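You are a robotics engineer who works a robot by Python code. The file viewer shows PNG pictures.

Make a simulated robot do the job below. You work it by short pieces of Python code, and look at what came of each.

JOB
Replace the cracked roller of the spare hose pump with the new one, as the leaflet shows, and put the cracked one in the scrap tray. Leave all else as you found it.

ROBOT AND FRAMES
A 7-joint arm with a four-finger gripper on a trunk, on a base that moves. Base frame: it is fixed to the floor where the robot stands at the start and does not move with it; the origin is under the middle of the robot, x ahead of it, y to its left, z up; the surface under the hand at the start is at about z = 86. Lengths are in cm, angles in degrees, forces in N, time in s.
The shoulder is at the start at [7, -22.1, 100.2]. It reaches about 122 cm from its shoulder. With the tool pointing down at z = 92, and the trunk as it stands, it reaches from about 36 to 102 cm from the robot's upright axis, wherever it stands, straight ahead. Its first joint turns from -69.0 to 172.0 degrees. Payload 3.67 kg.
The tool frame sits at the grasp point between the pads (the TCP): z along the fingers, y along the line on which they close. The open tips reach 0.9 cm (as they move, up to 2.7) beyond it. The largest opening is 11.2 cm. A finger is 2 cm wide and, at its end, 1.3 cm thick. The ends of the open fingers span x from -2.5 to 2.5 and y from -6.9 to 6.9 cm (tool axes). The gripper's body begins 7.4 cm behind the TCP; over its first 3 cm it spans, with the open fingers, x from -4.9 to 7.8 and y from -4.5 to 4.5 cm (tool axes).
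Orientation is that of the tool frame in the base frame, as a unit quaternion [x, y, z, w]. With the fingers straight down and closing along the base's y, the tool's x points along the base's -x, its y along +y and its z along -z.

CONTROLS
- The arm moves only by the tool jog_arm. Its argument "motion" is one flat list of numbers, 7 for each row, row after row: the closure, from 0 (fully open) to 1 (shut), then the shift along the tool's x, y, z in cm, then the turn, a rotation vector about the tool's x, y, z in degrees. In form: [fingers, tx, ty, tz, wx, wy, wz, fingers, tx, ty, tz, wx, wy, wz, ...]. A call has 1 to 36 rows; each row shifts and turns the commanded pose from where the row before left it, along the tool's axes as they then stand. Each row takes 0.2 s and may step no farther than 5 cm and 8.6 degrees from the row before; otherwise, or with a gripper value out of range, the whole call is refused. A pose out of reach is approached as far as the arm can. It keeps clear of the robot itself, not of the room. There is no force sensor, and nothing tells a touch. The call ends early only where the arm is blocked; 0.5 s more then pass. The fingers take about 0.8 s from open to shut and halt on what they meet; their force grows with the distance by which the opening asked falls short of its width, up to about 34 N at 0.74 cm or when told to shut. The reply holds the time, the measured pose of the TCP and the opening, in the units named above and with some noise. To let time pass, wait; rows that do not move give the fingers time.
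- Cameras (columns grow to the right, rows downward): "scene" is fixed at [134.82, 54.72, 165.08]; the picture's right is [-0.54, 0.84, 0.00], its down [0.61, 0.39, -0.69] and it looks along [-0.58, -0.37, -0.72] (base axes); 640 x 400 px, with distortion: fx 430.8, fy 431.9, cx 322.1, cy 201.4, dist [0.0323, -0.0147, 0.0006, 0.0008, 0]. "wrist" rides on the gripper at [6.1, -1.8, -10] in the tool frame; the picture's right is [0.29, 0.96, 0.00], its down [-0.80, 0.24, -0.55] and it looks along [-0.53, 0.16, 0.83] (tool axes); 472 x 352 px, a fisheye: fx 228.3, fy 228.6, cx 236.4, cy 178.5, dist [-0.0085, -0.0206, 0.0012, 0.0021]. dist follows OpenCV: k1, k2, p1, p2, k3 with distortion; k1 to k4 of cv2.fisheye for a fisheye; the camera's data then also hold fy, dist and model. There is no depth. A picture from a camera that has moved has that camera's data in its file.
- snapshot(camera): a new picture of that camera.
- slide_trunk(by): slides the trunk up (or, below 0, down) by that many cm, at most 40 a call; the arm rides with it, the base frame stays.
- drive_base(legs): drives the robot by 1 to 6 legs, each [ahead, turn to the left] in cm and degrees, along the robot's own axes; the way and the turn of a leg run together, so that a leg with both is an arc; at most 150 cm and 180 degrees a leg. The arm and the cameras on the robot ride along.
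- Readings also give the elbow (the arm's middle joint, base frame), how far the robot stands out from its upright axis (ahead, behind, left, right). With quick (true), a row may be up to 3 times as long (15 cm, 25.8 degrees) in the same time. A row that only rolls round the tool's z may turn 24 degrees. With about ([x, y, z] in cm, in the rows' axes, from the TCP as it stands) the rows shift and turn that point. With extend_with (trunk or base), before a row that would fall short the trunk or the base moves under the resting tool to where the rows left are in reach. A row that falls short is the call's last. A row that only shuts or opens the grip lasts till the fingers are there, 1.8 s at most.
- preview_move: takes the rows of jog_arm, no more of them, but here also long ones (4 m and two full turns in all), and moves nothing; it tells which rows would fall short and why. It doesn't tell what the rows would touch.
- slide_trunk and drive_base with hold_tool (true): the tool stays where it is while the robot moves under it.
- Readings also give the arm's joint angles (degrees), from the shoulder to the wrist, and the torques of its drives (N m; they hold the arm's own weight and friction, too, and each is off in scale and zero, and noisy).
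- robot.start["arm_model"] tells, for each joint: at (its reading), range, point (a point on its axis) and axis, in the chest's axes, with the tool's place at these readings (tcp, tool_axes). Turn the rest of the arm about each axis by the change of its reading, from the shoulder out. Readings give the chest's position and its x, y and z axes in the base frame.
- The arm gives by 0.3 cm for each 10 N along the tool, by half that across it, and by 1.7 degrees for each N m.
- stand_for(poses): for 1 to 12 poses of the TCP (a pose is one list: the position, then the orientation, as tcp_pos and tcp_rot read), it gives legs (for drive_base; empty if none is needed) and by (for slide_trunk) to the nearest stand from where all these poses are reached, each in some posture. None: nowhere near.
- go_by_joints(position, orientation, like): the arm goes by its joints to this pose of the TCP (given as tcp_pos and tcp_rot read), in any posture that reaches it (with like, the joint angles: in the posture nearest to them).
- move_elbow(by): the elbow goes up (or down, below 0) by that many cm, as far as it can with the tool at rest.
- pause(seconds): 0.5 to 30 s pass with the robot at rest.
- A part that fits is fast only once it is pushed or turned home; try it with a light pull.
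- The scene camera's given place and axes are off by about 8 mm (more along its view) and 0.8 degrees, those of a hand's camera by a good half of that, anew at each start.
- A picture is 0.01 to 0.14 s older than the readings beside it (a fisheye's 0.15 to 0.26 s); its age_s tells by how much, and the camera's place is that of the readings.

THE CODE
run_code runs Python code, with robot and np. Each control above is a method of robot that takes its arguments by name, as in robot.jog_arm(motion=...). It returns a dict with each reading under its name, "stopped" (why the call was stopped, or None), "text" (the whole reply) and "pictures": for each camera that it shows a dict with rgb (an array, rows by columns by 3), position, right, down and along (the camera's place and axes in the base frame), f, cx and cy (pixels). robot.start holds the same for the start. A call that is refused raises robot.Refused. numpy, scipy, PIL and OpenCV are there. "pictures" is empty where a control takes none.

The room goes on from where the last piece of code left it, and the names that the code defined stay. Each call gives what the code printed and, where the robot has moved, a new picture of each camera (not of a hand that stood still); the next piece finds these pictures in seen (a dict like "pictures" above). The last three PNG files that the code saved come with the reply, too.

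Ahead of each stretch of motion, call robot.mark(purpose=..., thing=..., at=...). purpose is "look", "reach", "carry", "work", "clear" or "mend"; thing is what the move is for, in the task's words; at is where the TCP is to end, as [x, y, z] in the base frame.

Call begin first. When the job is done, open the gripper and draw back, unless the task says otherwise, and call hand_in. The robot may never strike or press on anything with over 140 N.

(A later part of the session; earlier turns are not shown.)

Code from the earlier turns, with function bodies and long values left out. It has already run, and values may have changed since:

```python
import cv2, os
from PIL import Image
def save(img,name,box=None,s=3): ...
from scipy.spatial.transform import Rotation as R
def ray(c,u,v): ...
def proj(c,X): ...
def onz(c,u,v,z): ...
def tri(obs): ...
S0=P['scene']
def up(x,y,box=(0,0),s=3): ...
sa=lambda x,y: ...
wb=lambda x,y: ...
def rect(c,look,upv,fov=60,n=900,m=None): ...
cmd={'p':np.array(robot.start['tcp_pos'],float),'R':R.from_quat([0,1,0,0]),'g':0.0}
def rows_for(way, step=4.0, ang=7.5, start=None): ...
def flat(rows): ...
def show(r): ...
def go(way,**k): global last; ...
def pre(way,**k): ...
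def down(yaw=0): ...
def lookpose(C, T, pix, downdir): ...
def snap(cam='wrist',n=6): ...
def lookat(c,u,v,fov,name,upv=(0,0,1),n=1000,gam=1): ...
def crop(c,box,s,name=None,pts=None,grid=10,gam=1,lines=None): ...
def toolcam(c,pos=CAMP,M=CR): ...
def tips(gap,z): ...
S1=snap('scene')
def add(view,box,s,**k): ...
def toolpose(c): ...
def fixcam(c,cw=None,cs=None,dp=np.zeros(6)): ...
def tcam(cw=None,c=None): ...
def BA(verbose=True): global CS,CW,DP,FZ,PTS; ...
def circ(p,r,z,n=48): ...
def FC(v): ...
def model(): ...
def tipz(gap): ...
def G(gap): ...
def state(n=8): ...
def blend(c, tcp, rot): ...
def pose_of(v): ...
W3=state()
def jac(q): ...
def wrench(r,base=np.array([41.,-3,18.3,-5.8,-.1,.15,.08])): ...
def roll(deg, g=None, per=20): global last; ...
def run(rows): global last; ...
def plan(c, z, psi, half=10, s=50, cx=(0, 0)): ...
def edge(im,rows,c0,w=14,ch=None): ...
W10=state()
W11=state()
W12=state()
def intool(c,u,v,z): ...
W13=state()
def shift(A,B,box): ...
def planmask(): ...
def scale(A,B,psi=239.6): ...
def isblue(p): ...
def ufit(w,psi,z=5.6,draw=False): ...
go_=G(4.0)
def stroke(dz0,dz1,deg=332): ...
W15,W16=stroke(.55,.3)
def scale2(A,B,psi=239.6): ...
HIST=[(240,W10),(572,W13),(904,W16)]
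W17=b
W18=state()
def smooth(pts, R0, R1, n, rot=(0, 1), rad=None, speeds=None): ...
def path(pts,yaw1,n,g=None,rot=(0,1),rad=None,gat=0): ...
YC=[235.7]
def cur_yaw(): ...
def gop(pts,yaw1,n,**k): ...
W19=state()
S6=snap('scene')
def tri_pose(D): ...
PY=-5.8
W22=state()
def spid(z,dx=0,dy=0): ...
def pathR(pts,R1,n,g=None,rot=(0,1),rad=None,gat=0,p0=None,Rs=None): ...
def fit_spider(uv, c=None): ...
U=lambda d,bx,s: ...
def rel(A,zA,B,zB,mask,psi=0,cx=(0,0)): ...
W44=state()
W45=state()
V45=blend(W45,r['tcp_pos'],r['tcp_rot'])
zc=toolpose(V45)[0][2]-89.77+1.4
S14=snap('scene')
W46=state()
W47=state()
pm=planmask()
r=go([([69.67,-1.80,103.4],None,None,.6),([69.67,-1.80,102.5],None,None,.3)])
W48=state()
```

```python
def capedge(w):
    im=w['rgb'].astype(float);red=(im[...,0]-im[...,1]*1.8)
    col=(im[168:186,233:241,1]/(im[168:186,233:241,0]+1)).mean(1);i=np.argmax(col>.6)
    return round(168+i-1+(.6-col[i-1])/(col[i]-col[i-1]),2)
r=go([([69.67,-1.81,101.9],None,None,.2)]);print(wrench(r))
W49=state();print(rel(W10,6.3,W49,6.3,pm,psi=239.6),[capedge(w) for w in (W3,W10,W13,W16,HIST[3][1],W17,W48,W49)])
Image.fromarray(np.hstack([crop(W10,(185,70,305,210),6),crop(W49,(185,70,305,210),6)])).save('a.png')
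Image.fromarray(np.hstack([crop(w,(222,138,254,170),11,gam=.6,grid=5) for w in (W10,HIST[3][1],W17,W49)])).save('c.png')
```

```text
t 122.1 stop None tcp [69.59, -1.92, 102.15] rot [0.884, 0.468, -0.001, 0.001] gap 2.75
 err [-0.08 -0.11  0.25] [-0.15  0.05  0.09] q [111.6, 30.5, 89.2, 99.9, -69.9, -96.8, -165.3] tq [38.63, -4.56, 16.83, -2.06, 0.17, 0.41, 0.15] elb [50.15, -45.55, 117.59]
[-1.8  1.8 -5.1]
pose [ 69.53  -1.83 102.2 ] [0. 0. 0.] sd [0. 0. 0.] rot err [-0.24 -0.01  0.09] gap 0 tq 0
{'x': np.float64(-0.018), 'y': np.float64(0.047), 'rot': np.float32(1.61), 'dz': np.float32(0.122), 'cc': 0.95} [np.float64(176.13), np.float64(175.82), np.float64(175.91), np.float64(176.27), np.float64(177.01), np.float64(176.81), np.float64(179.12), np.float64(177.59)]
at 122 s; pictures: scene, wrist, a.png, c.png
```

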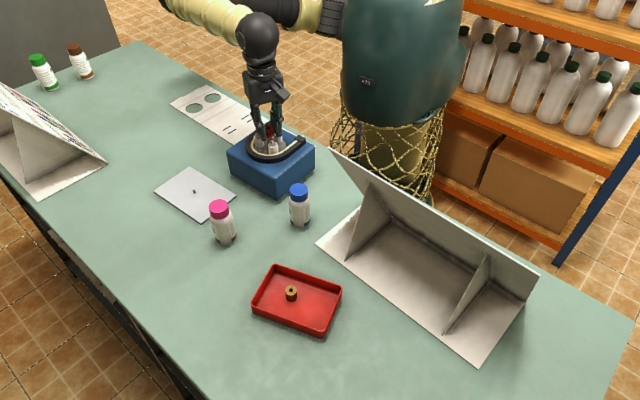

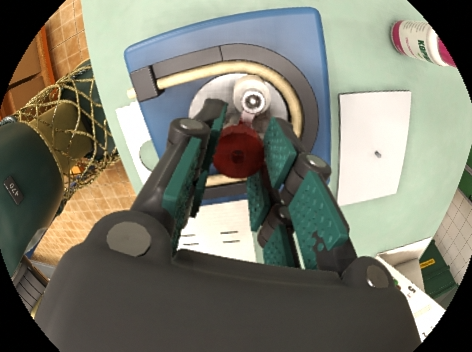

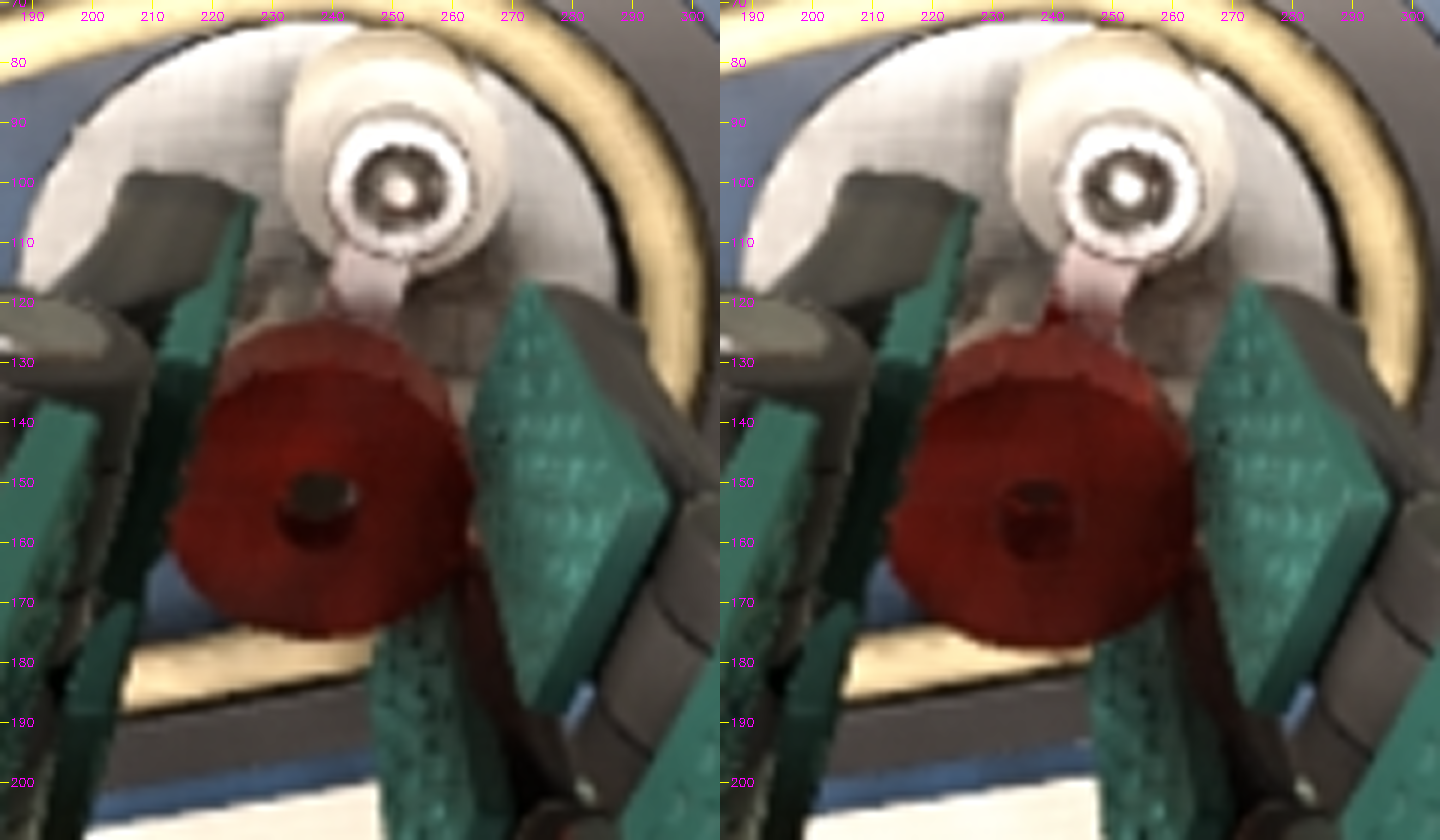

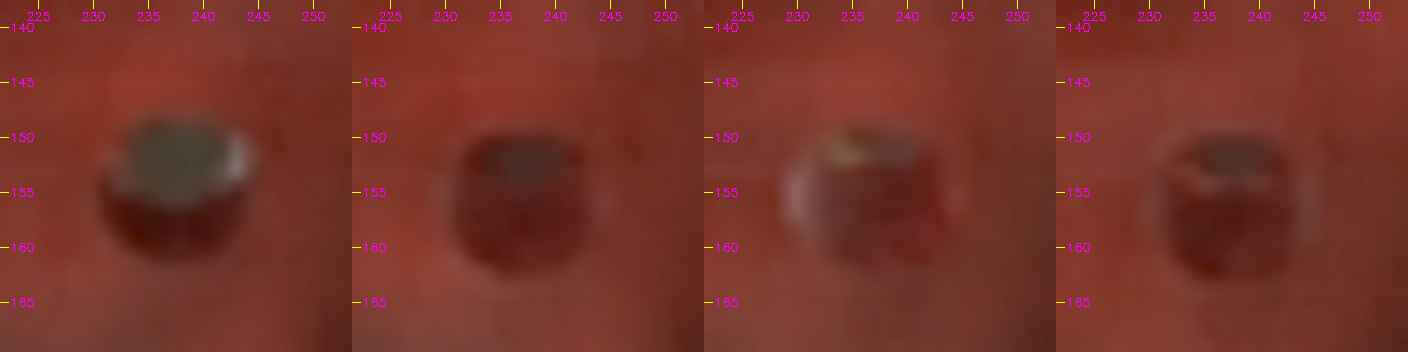

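```python
robot.mark(purpose='work',thing='red cap',at=[69.62,-1.85,101.85])
g=G(2.0)
rows=roll(-166,g,24)+[[g,0,0,.1,0,0,0]]+roll(-166,g,24)
r=run(rows);print(wrench(r,np.array([36.5,-.5,14,-8.6,-.25,.1,.05])));IN=332
W50=state()
m2=np.zeros((1000,1000),np.uint8)
a=plan(W12,6.3,-92.4);b=plan(W50,6.3,-92.4)
Image.fromarray(np.hstack([a,b])).resize((1600,800)).save('a.png')
print([capedge(w) for w in (W12,W15,W50)])
Image.fromarray(np.hstack([crop(w,(222,138,254,170),11,gam=.6,grid=5) for w in (W12,W15,W49,W50)])).save('c.png')
```

```text
t 125.6 stop None tcp [69.54, -1.85, 102.05] rot [0.744, 0.668, 0.001, 0.0] gap 2.75
 err [-0.13 -0.04  0.25] [ 0.08 -0.09  0.14] q [148.7, 12.6, 37.4, 99.9, -31.1, -63.8, 139.9] tq [30.95, 0.99, 9.74, -8.14, 0.35, 0.35, 0.12] elb [36.15, -31.13, 142.24]
[ 0.6  1.  -6.2]
pose [ 69.56  -1.88 102.06] [0. 0. 0.] sd [0. 0. 0.] rot err [-0.06 -0.29  0.2 ] gap 0 tq 0
[np.float64(176.6), np.float64(178.15), np.float64(178.11)]
at 126 s; pictures: scene, wrist, a.png, c.png
```

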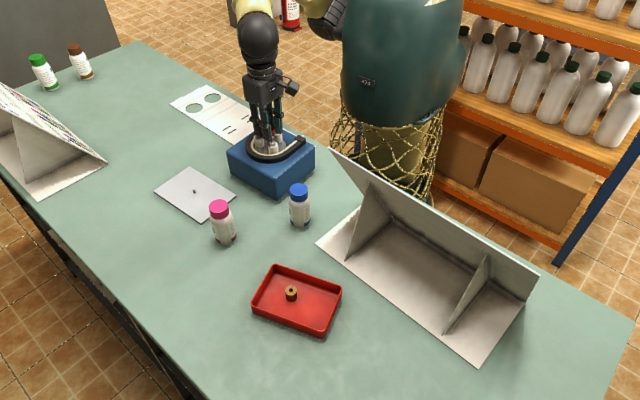

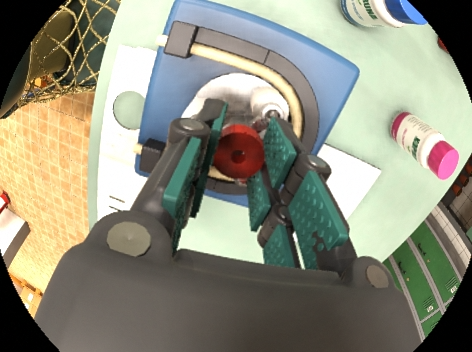

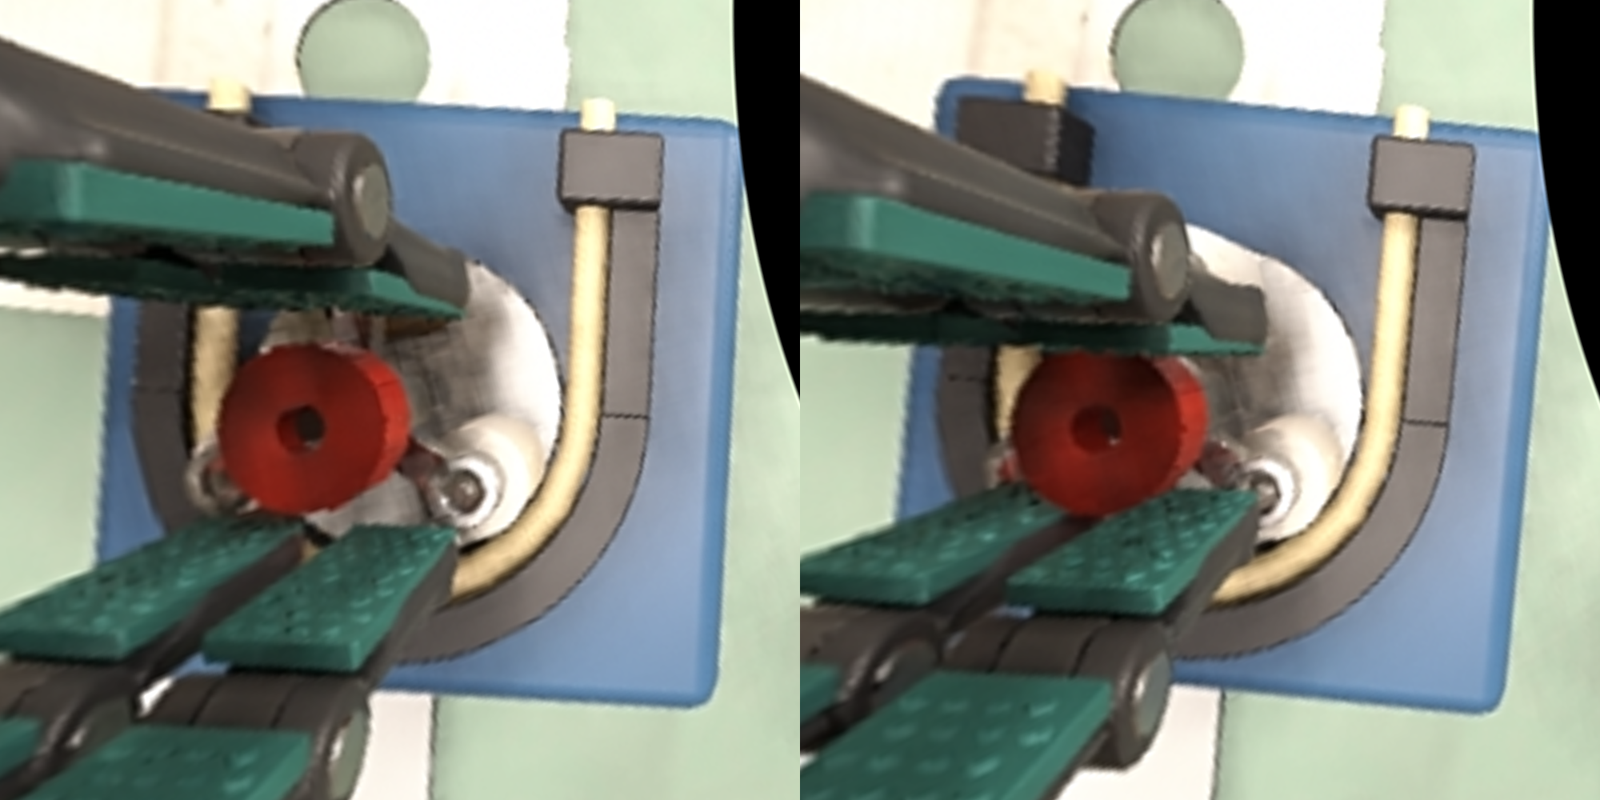

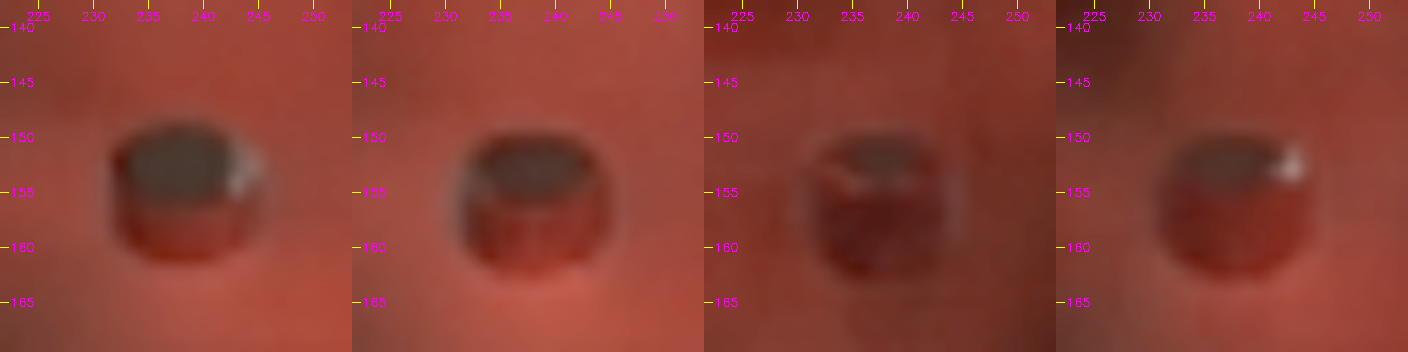

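```python
m2=np.zeros((1000,1000),np.uint8)
cv2.fillPoly(m2,[np.array([(690,130),(900,130),(900,900),(560,880),(600,760),(700,650),(720,330)])],255)
cv2.fillPoly(m2,[np.array([(120,430),(235,430),(235,600),(120,600)])],255)
print('W50',rel(W12,6.3,W50,6.3,m2,psi=-92.4))
B2=np.array([36.,0,13.5,-8.8,-.25,.1,.05])
def regrip(zopen,back=332):
    rows=[[go_,0,0,0,0,0,0],[go_,0,0,cmd['p'][2]-zopen,0,0,0]]+roll(back,go_,24)
    r=run(rows);return state(4)
HI=[]
for k,zo in enumerate((101.9,101.85)):
    a=regrip(zo)
    rows=[[g,0,0,0,0,0,0],[g,0,0,.1,0,0,0]]+roll(-166,g,24)+[[g,0,0,.1,0,0,0]]+roll(-166,g,24)
    r=run(rows);IN+=332;b=state();HI.append((a,b))
    q=rel(W12,6.3,b,6.3,m2,psi=-92.4);print(IN,wrench(r,B2),q,capedge(b))
    if abs(r['joint torques'][6])>.35 or abs(q['rot'])>4 or r['stopped']: break
Image.fromarray(np.hstack([crop(w,(222,138,254,170),11,gam=.6,grid=5) for w in (W12,W50,HI[0][1],HI[-1][1])])).save('c.png')
Image.fromarray(np.hstack([crop(W50,(185,70,305,210),6),crop(b,(185,70,305,210),6)])).save('a.png')
```

```text
W50 {'x': np.float64(0.067), 'y': np.float64(0.059), 'rot': np.float32(2.35), 'dz': np.float32(0.122), 'cc': 0.976}
t 129.5 stop None tcp [69.54, -1.89, 102.05] rot [0.883, 0.469, 0.002, 0.002] gap 4.04
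 err [-0.13 -0.08  0.15] [-0.1  -0.31  0.25] q [111.5, 30.6, 89.3, 100.1, -70.2, -96.8, -165.4] tq [41.67, -2.03, 19.29, -3.86, -0.13, 0.11, 0.09] elb [50.62, -45.5, 117.24]
pose [ 69.45  -1.94 101.9 ] [0. 0. 0.] sd [0. 0. 0.] rot err [-0.37 -0.24  0.27] gap 0 tq 0
t 133.6 stop None tcp [69.56, -1.98, 101.81] rot [0.746, 0.666, 0.002, 0.0] gap 2.79
 err [-0.11 -0.17  0.11] [ 0.15 -0.17 -0.19] q [147.9, 13.5, 38.6, 100.1, -32.7, -64.2, 141.7] tq [33.4, 3.03, 8.7, -9.39, -0.65, -0.25, 0.0] elb [36.64, -32.0, 141.86]
pose [ 69.63  -1.77 101.81] [0. 0. 0.] sd [0. 0. 0.] rot err [-0.04 -0.25 -0.29] gap 0 tq 0
664 [ 1.5 -3.8 -2.7] {'x': np.float64(0.057), 'y': np.float64(-0.073), 'rot': np.float32(1.99), 'dz': np.float32(-0.109), 'cc': 0.975} 180.14
t 137.6 stop None tcp [69.54, -1.76, 101.86] rot [0.884, 0.467, 0.001, -0.002] gap 4.06
 err [-0.13  0.05  0.01] [ 0.26  0.01 -0.01] q [110.8, 30.7, 90.0, 100.1, -70.4, -97.0, -165.1] tq [41.92, -1.81, 19.48, -3.8, -0.16, 0.33, 0.07] elb [50.5, -45.76, 116.92]
pose [ 69.49  -1.74 101.91] [0. 0. 0.] sd [0. 0. 0.] rot err [ 0.01 -0.06  0.13] gap 0 tq 0
t 141.8 stop None tcp [69.58, -1.86, 101.72] rot [0.746, 0.666, 0.002, -0.002] gap 2.71
 err [-0.09 -0.05  0.07] [ 0.32 -0.02 -0.19] q [147.2, 14.2, 39.5, 100.2, -33.7, -64.5, 142.4] tq [33.19, 1.04, 9.56, -8.64, -0.21, -0.01, 0.09] elb [37.04, -32.55, 141.93]
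pose [ 69.75  -1.85 101.71] [0. 0. 0.] sd [0. 0. 0.] rot err [ 0.1  -0.25 -0.23] gap 0 tq 0
996 [ 0.6 -1.4 -3.8] {'x': np.float64(0.032), 'y': np.float64(-0.107), 'rot': np.float32(-0.19), 'dz': np.float32(-0.208), 'cc': 0.983} 178.9
at 142 s; pictures: scene, wrist, c.png, a.png
```

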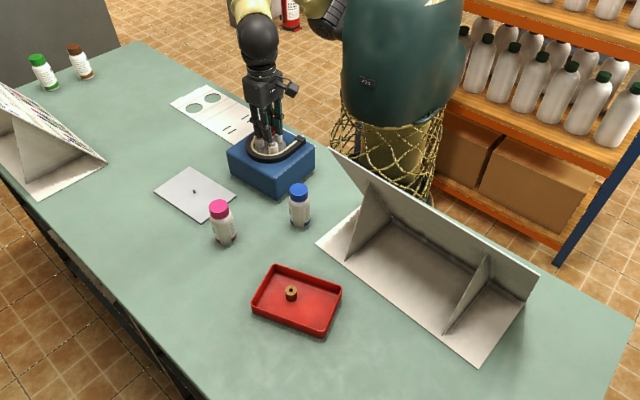

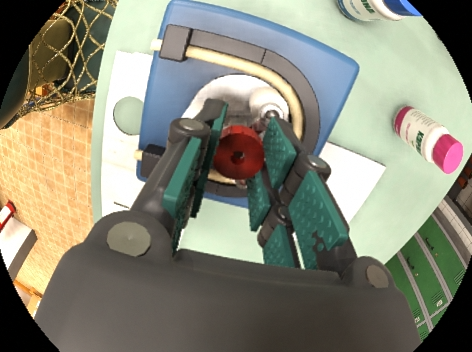

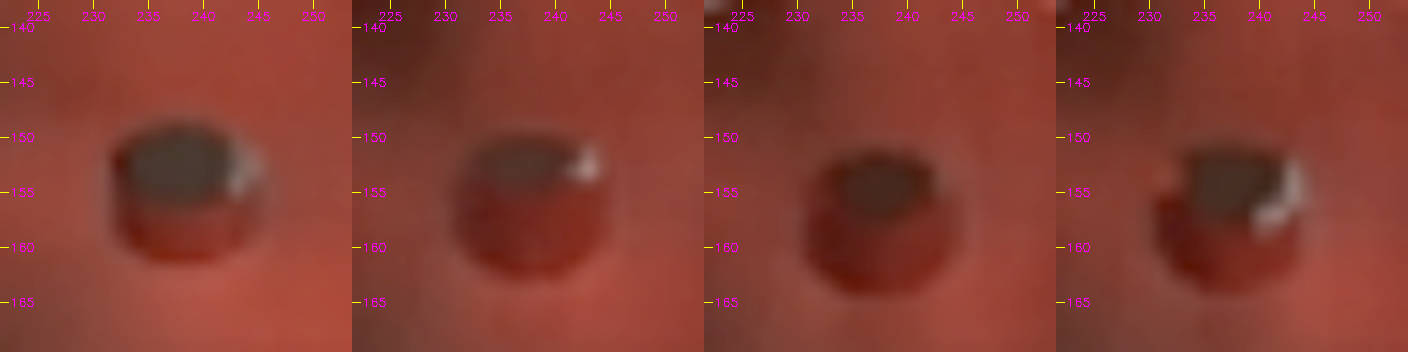

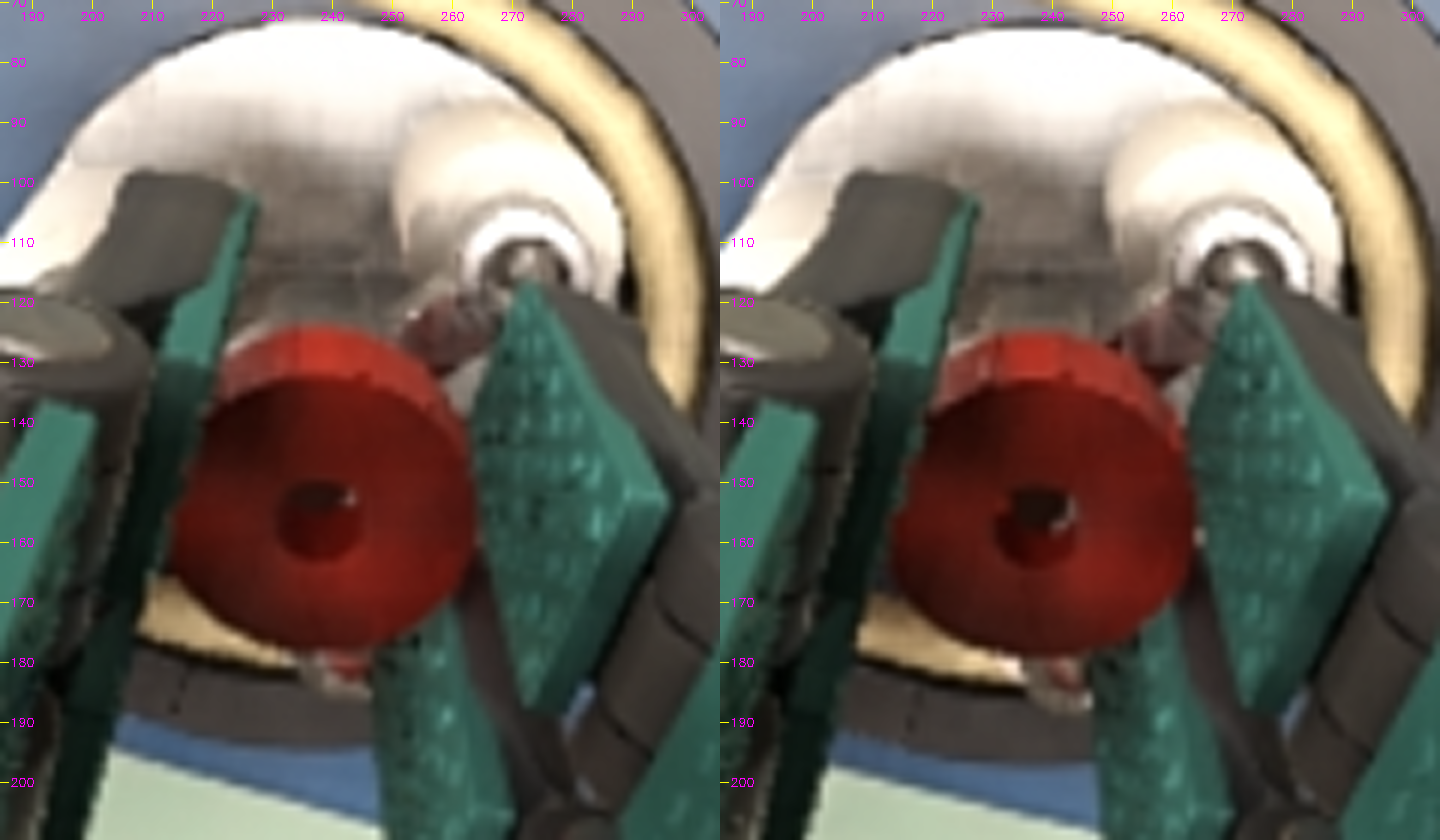

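```python
gl=G(2.48)
a=regrip(101.8);S15=snap('scene')
def pump_moved(Sa,Sb): return [shift(Sa,Sb,bx).tolist() for bx in((222,142,240,162),(266,186,286,204))]
for k in range(3):
    rows=([[gl,0,0,0,0,0,0],[gl,0,0,.12,0,0,0]] if k==0 else [])+roll(-332/3,gl,23)
    r=run(rows);IN+=332/3;b=state(4)
    mv=pump_moved(S15,snap('scene',3));print(IN,'tq7',r['joint torques'][6],mv)
    if abs(r['joint torques'][6]-.07)>.22 or np.abs(mv).max()>1 or r['stopped']: break
print(capedge(b))
if k==2: print(rel(W12,6.3,b,6.3,m2,psi=-92.4))
Image.fromarray(np.hstack([crop(w,(222,138,254,170),11,gam=.6,grid=5) for w in (W3,W12,HI[-1][1],b)])).save('c.png')
```

```text
t 145.9 stop None tcp [69.54, -1.87, 101.82] rot [0.884, 0.467, 0.001, -0.001] gap 3.99
 err [-0.13 -0.06  0.02] [ 0.15 -0.05 -0.01] q [110.5, 30.7, 90.3, 100.2, -70.6, -97.1, -164.9] tq [41.87, -2.56, 18.8, -4.0, -0.13, 0.1, 0.1] elb [50.37, -45.58, 116.6]
pose [ 69.54  -1.75 101.86] [0. 0. 0.] sd [0. 0. 0.] rot err [ 0.02 -0.12  0.06] gap 0 tq 0
t 148.0 stop None tcp [69.6, -2.0, 101.67] rot [0.885, -0.465, 0.0, -0.004] gap 2.71
 err [-0.07 -0.19 -0.01] [ 0.41 -0.21 -0.47] q [120.0, 29.9, 78.1, 100.1, -64.0, -89.0, -57.2] tq [38.62, -3.04, 16.77, -4.75, -0.63, -0.23, 0.09] elb [48.02, -45.07, 122.87]
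pose [ 69.46  -1.73 101.75] [0. 0. 0.] sd [0. 0. 0.] rot err [ 0.3   0.15 -0.38] gap 0 tq 0
1106.6666666666667 tq7 0.09 [[0.08, 0.01], [-0.04, 0.08]]
t 149.3 stop None tcp [69.71, -1.91, 101.65] rot [-0.126, 0.992, 0.002, 0.002] gap 2.71
 err [ 0.04 -0.1  -0.03] [ 0.26 -0.2   0.11] q [132.3, 25.9, 61.5, 100.3, -53.9, -78.1, 46.6] tq [37.08, -2.74, 15.66, -5.51, 0.66, -0.23, -0.02] elb [43.61, -41.88, 131.35]
pose [ 69.59  -1.86 101.65] [0. 0. 0.] sd [0. 0. 0.] rot err [ 0.44 -0.33  0.06] gap 0 tq 0
1217.3333333333335 tq7 -0.02 [[0.03, -0.06], [-0.13, 0.08]]
t 150.7 stop None tcp [69.69, -1.92, 101.66] rot [0.746, 0.666, 0.002, 0.0] gap 2.75
 err [ 0.02 -0.11 -0.02] [ 0.15 -0.17 -0.19] q [146.6, 14.9, 40.4, 100.1, -34.8, -65.2, 143.2] tq [34.53, 0.7, 10.04, -8.62, 0.29, -0.03, 0.23] elb [37.43, -33.27, 141.07]
pose [ 69.69  -1.84 101.61] [0. 0. 0.] sd [0. 0. 0.] rot err [ 0.01 -0.26 -0.17] gap 0 tq 0
1328.0000000000002 tq7 0.23 [[0.03, -0.1], [-0.05, 0.07]]
178.88
{'x': np.float64(0.022), 'y': np.float64(-0.108), 'rot': np.float32(0.96), 'dz': np.float32(-0.252), 'cc': 0.98}
at 151 s; pictures: scene, wrist, c.png
```

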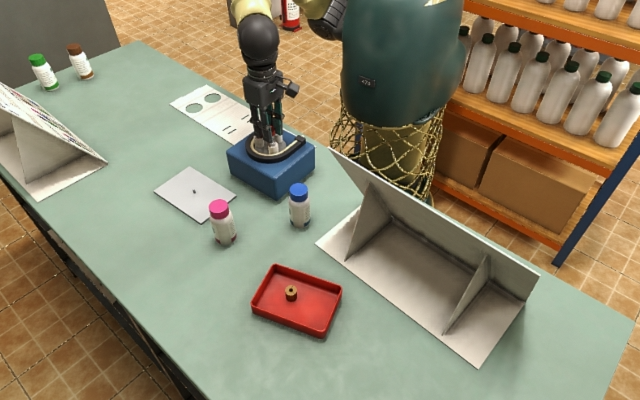

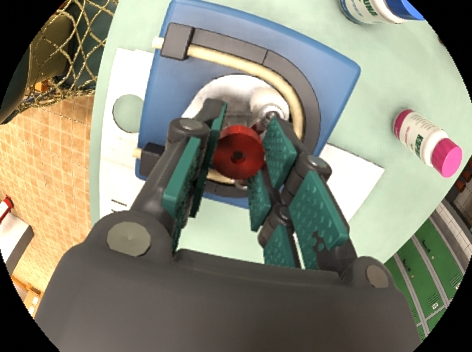

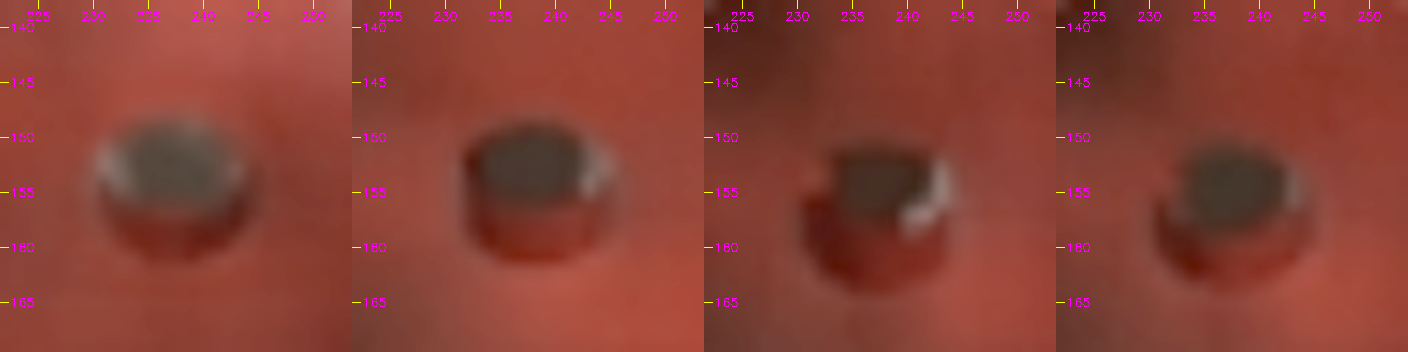

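```python
a=regrip(101.78);WS=[]
for k in range(4):
    rows=([[gl,0,0,0,0,0,0],[gl,0,0,.12,0,0,0]] if k==0 else [])+roll(-83,gl,17)
    r=run(rows);IN+=83;b=state(4);WS.append(b)
    mv=pump_moved(S15,snap('scene',3));ez=np.degrees((R.from_quat(r['tcp_rot'])*cmd['R'].inv()).as_rotvec()[2]);print(round(IN),'tq7',r['joint torques'][6],'lag',round(ez,2),mv)
    if r['joint torques'][6]>.3 or ez>.55 or np.abs(mv).max()>1 or r['stopped']: break
Image.fromarray(np.hstack([crop(w,(222,138,254,170),11,gam=.6,grid=5) for w in [W3]+WS])).save('c.png')
Image.fromarray(np.hstack([crop(w,(205,110,275,190),6,gam=.7) for w in WS])).save('b.png')
```

```text
t 154.8 stop None tcp [69.49, -1.75, 101.8] rot [0.884, 0.467, 0.001, -0.001] gap 3.97
 err [-0.18  0.06  0.02] [ 0.15 -0.05 -0.01] q [109.8, 30.7, 91.3, 100.1, -71.0, -97.9, -164.7] tq [42.08, -2.71, 19.24, -3.56, -0.09, 0.09, 0.07] elb [50.75, -45.65, 116.01]
pose [ 69.54  -1.84 101.68] [0. 0. 0.] sd [0. 0. 0.] rot err [-0.07 -0.08  0.07] gap 0 tq 0
t 156.9 stop None tcp [69.51, -1.79, 101.69] rot [0.971, -0.238, 0.002, 0.0] gap 2.73
 err [-0.16  0.02  0.03] [-0.05 -0.22 -0.24] q [116.9, 30.2, 82.0, 100.1, -66.5, -91.8, -83.7] tq [40.06, -2.18, 18.4, -4.56, -0.17, 0.37, 0.06] elb [48.67, -45.13, 121.06]
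pose [ 69.5   -1.84 101.83] [0. 0. 0.] sd [0. 0. 0.] rot err [-0.15  0.09 -0.34] gap 0 tq 0
1411 tq7 0.06 lag -0.24 [[0.04, -0.01], [-0.05, 0.07]]
t 158.3 stop None tcp [69.52, -1.8, 101.67] rot [-0.569, 0.822, -0.001, 0.003] gap 2.78
 err [-0.15  0.01  0.01] [ 0.1  -0.35 -0.32] q [125.2, 28.6, 71.1, 100.3, -60.4, -84.4, -4.3] tq [38.34, -4.14, 16.65, -4.17, 1.0, -0.65, 0.18] elb [46.44, -43.94, 126.75]
pose [ 69.6   -1.73 101.64] [0. 0. 0.] sd [0. 0. 0.] rot err [ 0.27 -0.3  -0.31] gap 0 tq 0
1494 tq7 0.18 lag -0.32 [[0.02, 0.02], [-0.04, 0.05]]
t 159.6 stop None tcp [69.51, -1.81, 101.67] rot [0.112, 0.994, 0.0, 0.002] gap 2.78
 err [-0.16  0.    0.01] [-0.03 -0.23  0.44] q [135.1, 24.2, 57.6, 100.3, -51.1, -75.7, 72.1] tq [37.59, -3.51, 16.16, -6.96, 0.81, 0.16, 0.19] elb [42.65, -40.74, 133.32]
pose [ 69.66  -1.88 101.57] [0. 0. 0.] sd [0. 0. 0.] rot err [ 0.08 -0.48  0.23] gap 0 tq 0
1577 tq7 0.19 lag 0.44 [[0.0, -0.13], [-0.08, 0.1]]
t 161.0 stop None tcp [69.51, -1.77, 101.66] rot [0.744, 0.669, 0.003, 0.002] gap 2.78
 err [-0.16  0.04  0.  ] [ 0.06 -0.41  0.22] q [146.1, 15.6, 41.6, 100.2, -36.3, -65.7, 143.9] tq [34.84, 1.32, 11.09, -8.94, 0.03, -0.08, 0.24] elb [37.77, -33.94, 140.72]
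pose [ 69.72  -1.77 101.66] [0. 0. 0.] sd [0. 0. 0.] rot err [-0.19 -0.55  0.38] gap 0 tq 0
1660 tq7 0.24 lag 0.22 [[0.01, -0.16], [-0.08, 0.02]]
at 161 s; pictures: scene, wrist, c.png, b.png
```

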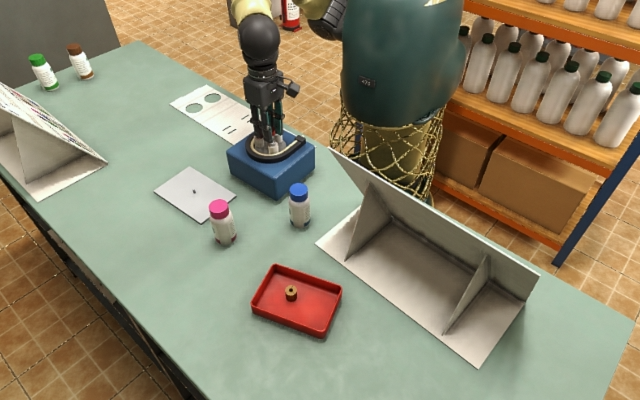

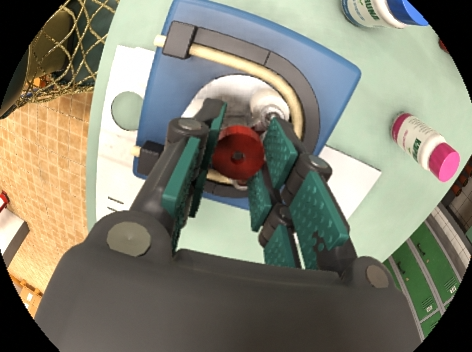

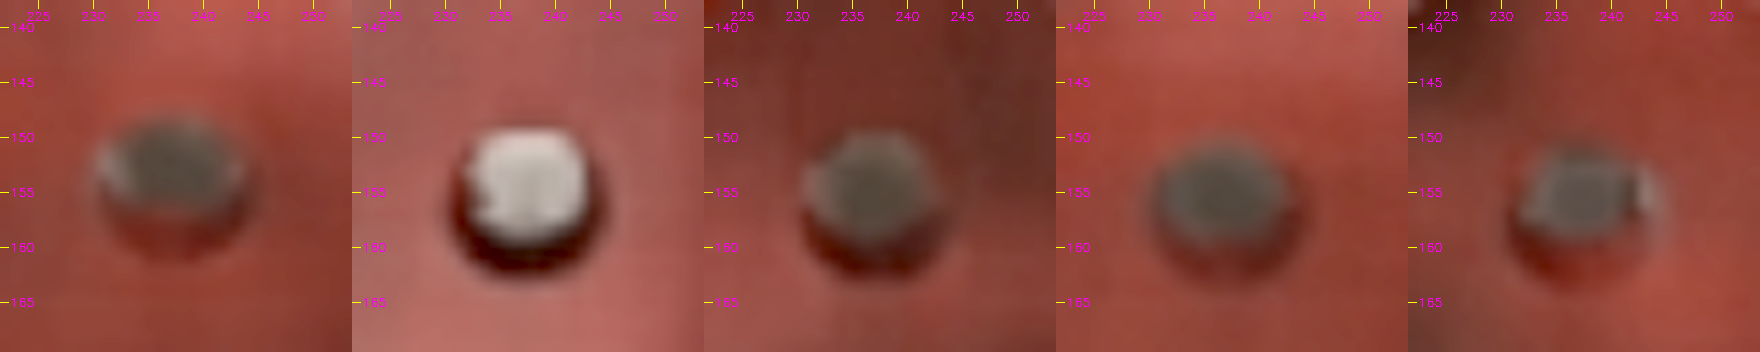

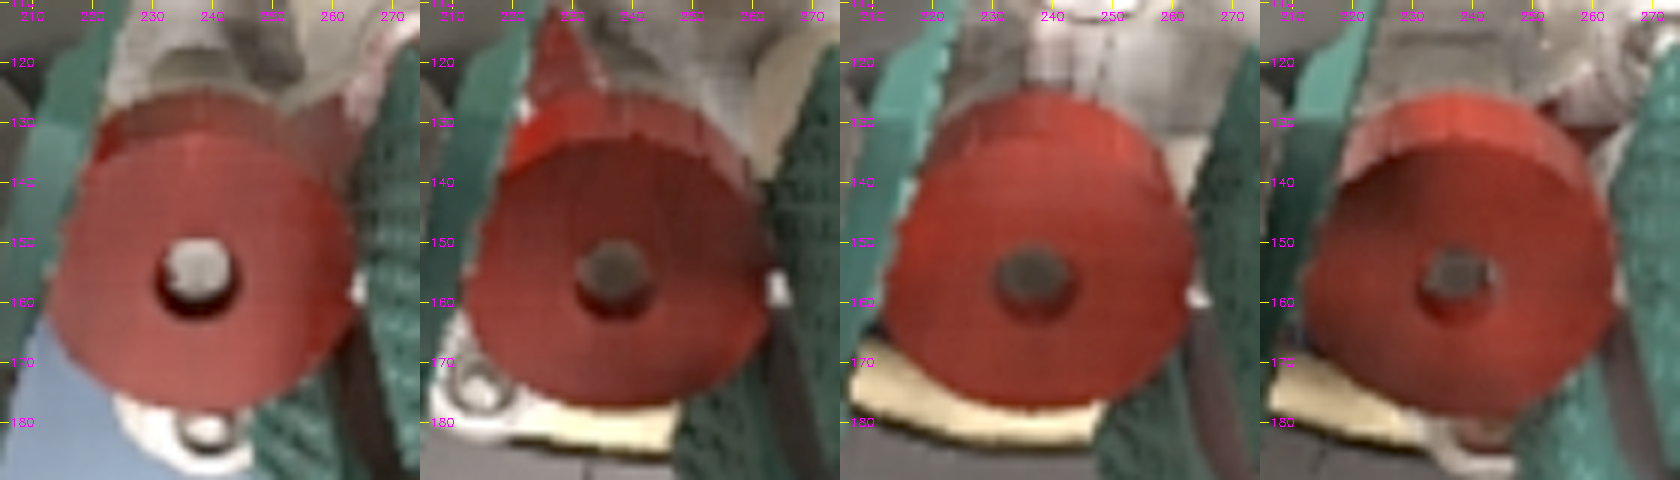

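```python
rows=[[g,0,0,0,0,0,0]]+roll(-18,g,4.5)
print(robot.preview_move(motion=flat(rows))['text'])
r=run(rows);W51=state()
S16=snap('scene');print(pump_moved(S15,S16),rel(WS[-1],6.3,W51,6.3,m2,psi=-92.4) if False else '')
Image.fromarray(np.hstack([crop(w,(205,110,275,190),9,gam=.7) for w in (WS[-1],W51)])).save('b.png')
Image.fromarray(np.hstack([crop(S15,(220,105,325,210),7),crop(S16,(220,105,325,210),7)])).save('a.png')
```

```text
every row is in reach
t 162.6 stop None tcp [69.52, -1.81, 101.66] rot [0.833, 0.553, 0.001, 0.0] gap 2.72
 err [-0.15  0.    0.  ] [ 0.06 -0.1   1.46] q [148.2, 12.9, 37.9, 100.2, -32.1, -63.8, 157.3] tq [34.5, 1.8, 9.24, -8.39, 1.21, -0.43, 0.94] elb [36.46, -31.82, 142.14]
pose [ 69.54  -1.81 101.77] [0. 0. 0.] sd [0. 0. 0.] rot err [-0.42 -0.24  1.58] gap 0 tq 0
[[0.01, -0.18], [-0.01, 0.04]]
at 163 s; pictures: scene, wrist, b.png, a.png
```

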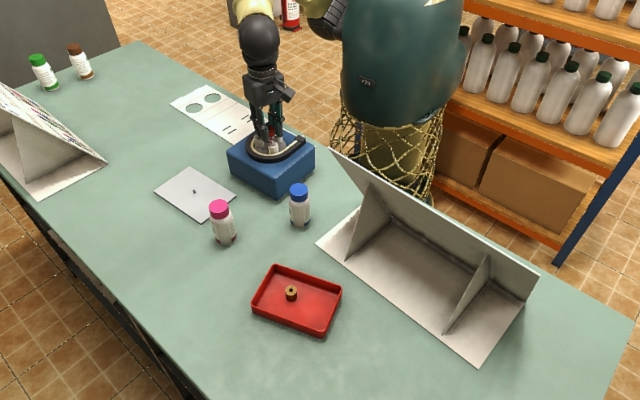

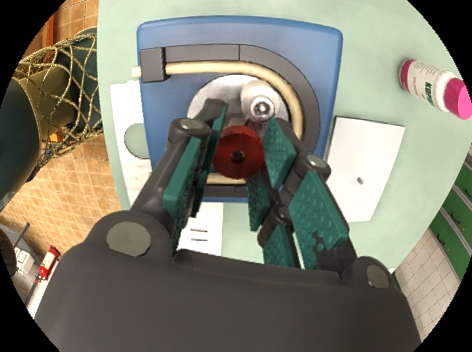

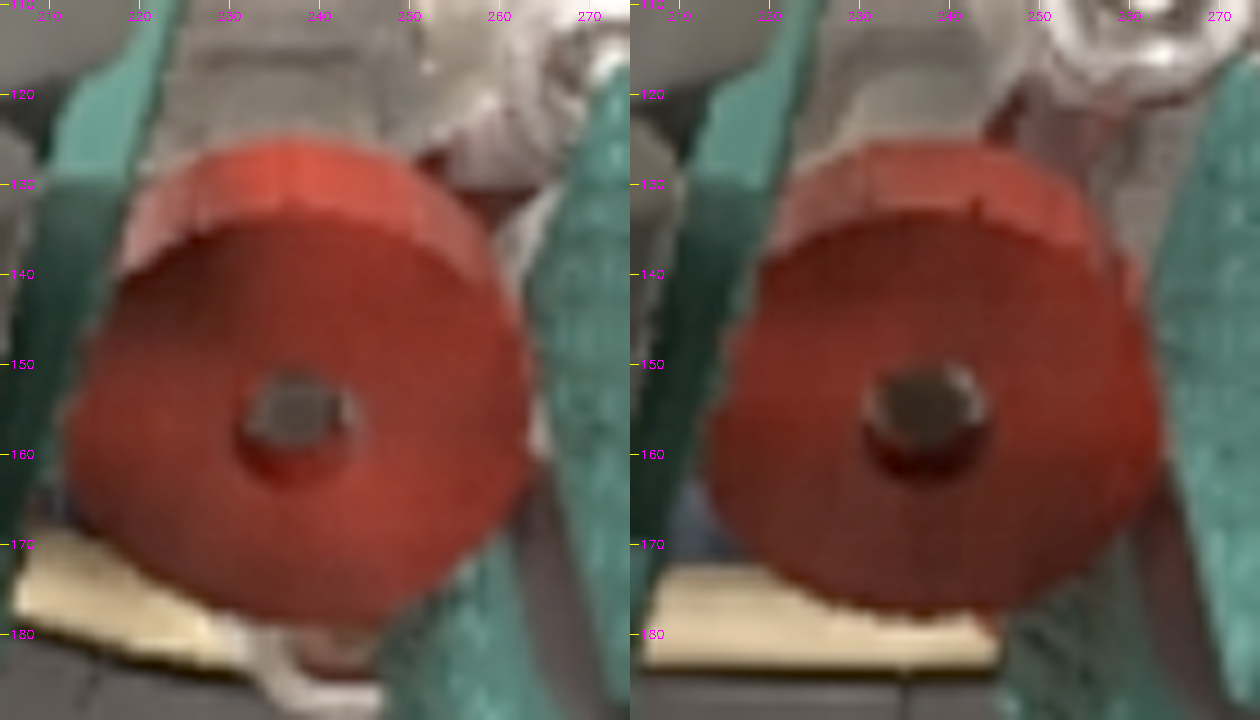

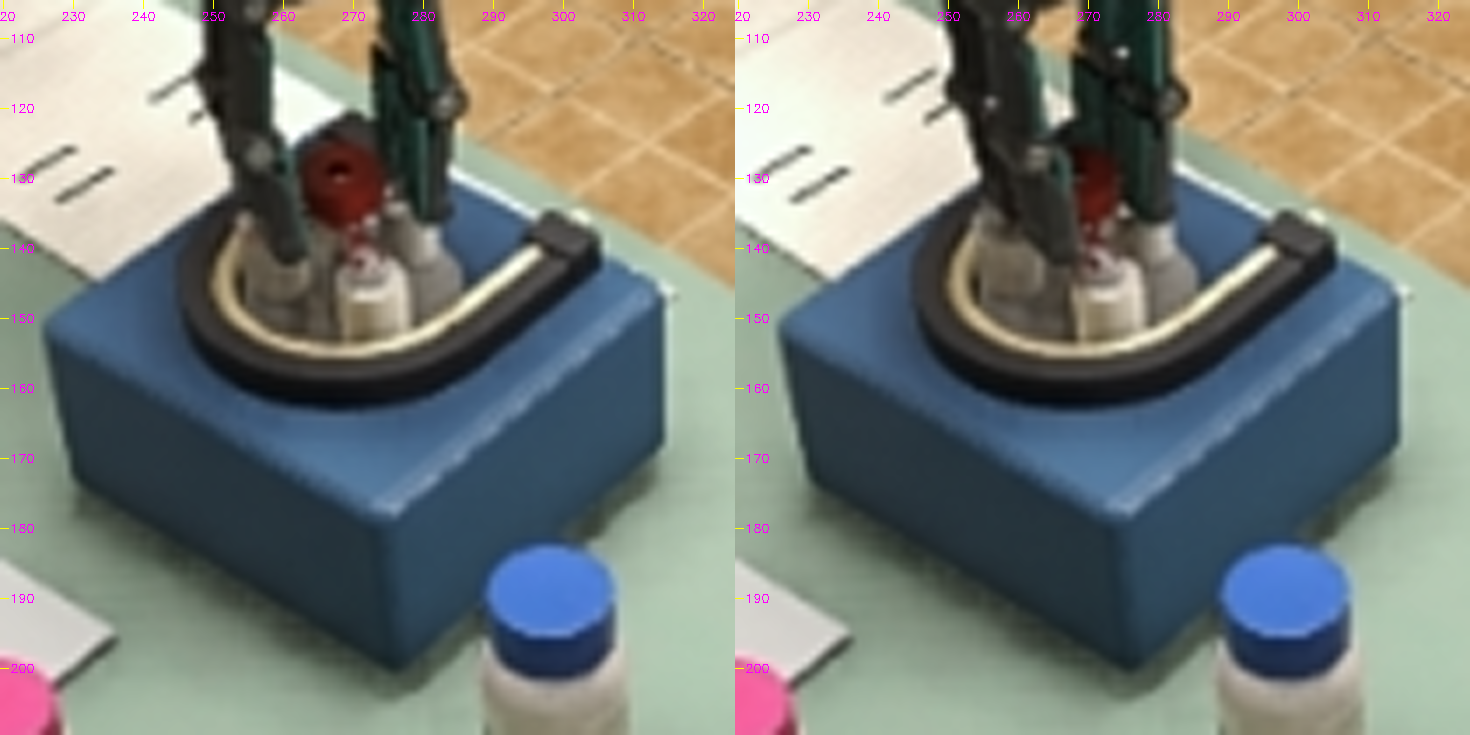

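```python
r=run([[g,0,0,0,0,0,-1.4],[g,0,0,-.25,0,0,0],[g,0,0,-.25,0,0,0]]);print(wrench(r,np.array([34.5,1,9.5,-8.6,0,0,.05])))
W52=state()
Image.fromarray(np.hstack([crop(w,(185,70,305,210),6) for w in (W51,W52)])).save('b.png')
```

```text
t 163.4 stop None tcp [69.52, -1.81, 101.66] rot [0.833, 0.553, 0.0, 0.001] gap 2.72
 err [-0.15  0.   -0.5 ] [-0.1  -0.06  0.06] q [148.4, 12.8, 37.8, 100.3, -31.9, -63.7, 157.3] tq [41.21, 5.76, 12.71, -11.41, 0.45, 0.52, 0.18] elb [36.14, -31.55, 142.25]
[-0.1  2.6  9.4]
pose [ 69.54  -1.8  101.77] [0. 0. 0.] sd [0. 0. 0.] rot err [-0.48 -0.23  0.12] gap 0 tq 0
at 163 s; pictures: scene, wrist, b.png
```

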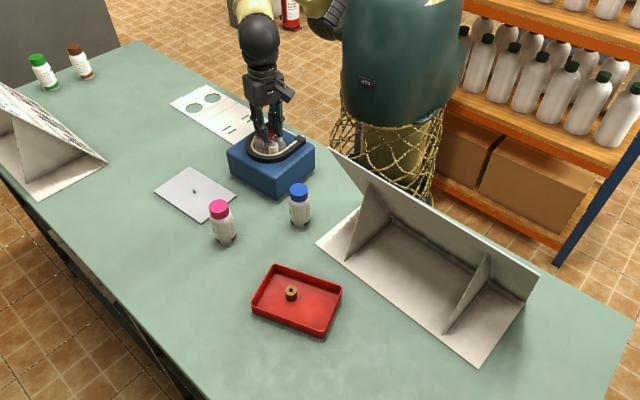

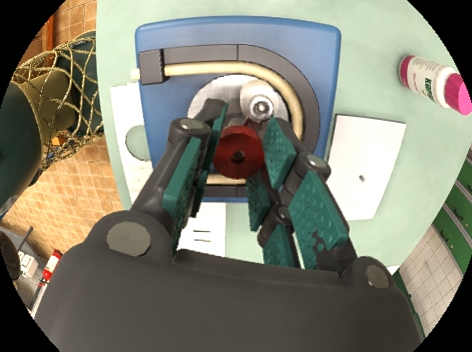

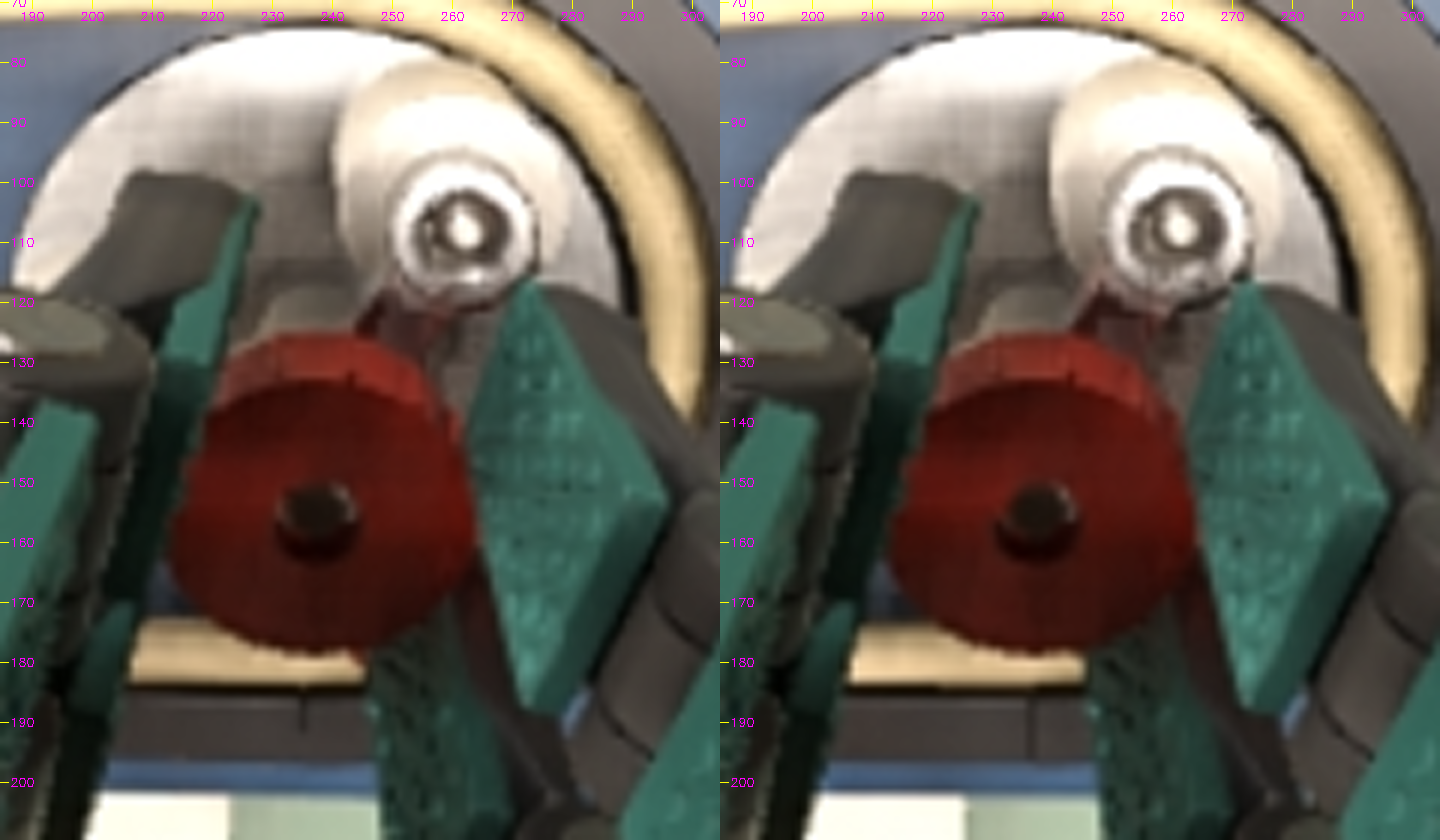

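```python
robot.mark(purpose='clear',thing='red cap',at=[61,-5,116])
w=[([69.62,-1.81,101.85],None,G(4.6)),([69.62,-1.81,101.85],None,G(4.6))]+pathR([[69.62,-1.81,112],[61,-5,116]],down(-80),9,rot=(.3,1),rad=5,g=0.0,gat=2,p0=[69.62,-1.81,101.85])
pre(w);r=go(w)
W53=state();S17=snap('scene')
Image.fromarray(np.hstack([crop(S1,(235,112,315,175),10),crop(S17,(235,112,315,175),10)])).save('a.png')
Image.fromarray(rect(fixcam(W53),[69.6,-1.8,98],[0,0,1],36,900)).save('b.png')
d=np.abs(S17['rgb'].astype(int)-S0['rgb']).max(-1).clip(0,85)*3
Image.fromarray(d.astype(np.uint8)).resize((1280,800)).save('c.png')
Sf=fixcam(S17);print(proj(Sf,[[69.62,-1.82,100.4]]),proj(fixcam(S1),[PTS['cap']]))
```

```text
11 every row is in reach
t 166.2 stop None tcp [60.89, -5.17, 116.11] rot [0.645, 0.764, 0.0, 0.002] gap 11.18
 err [-0.11 -0.17  0.11] [-0.15 -0.18 -0.34] q [156.2, 23.8, 48.6, 103.1, -34.0, -79.6, 130.9] tq [28.3, -4.89, 11.34, -10.96, -0.14, 0.03, 0.09] elb [28.69, -40.67, 143.87]
pose [ 60.9   -5.13 115.95] [0. 0. 0.] sd [0. 0. 0.] rot err [-0.25 -0.41 -0.3 ] gap 0 tq 0
[[267.94767379 129.37969751]] [[266.85904255 130.3788506 ]]
at 166 s; pictures: scene, wrist, a.png, b.png, c.png
```

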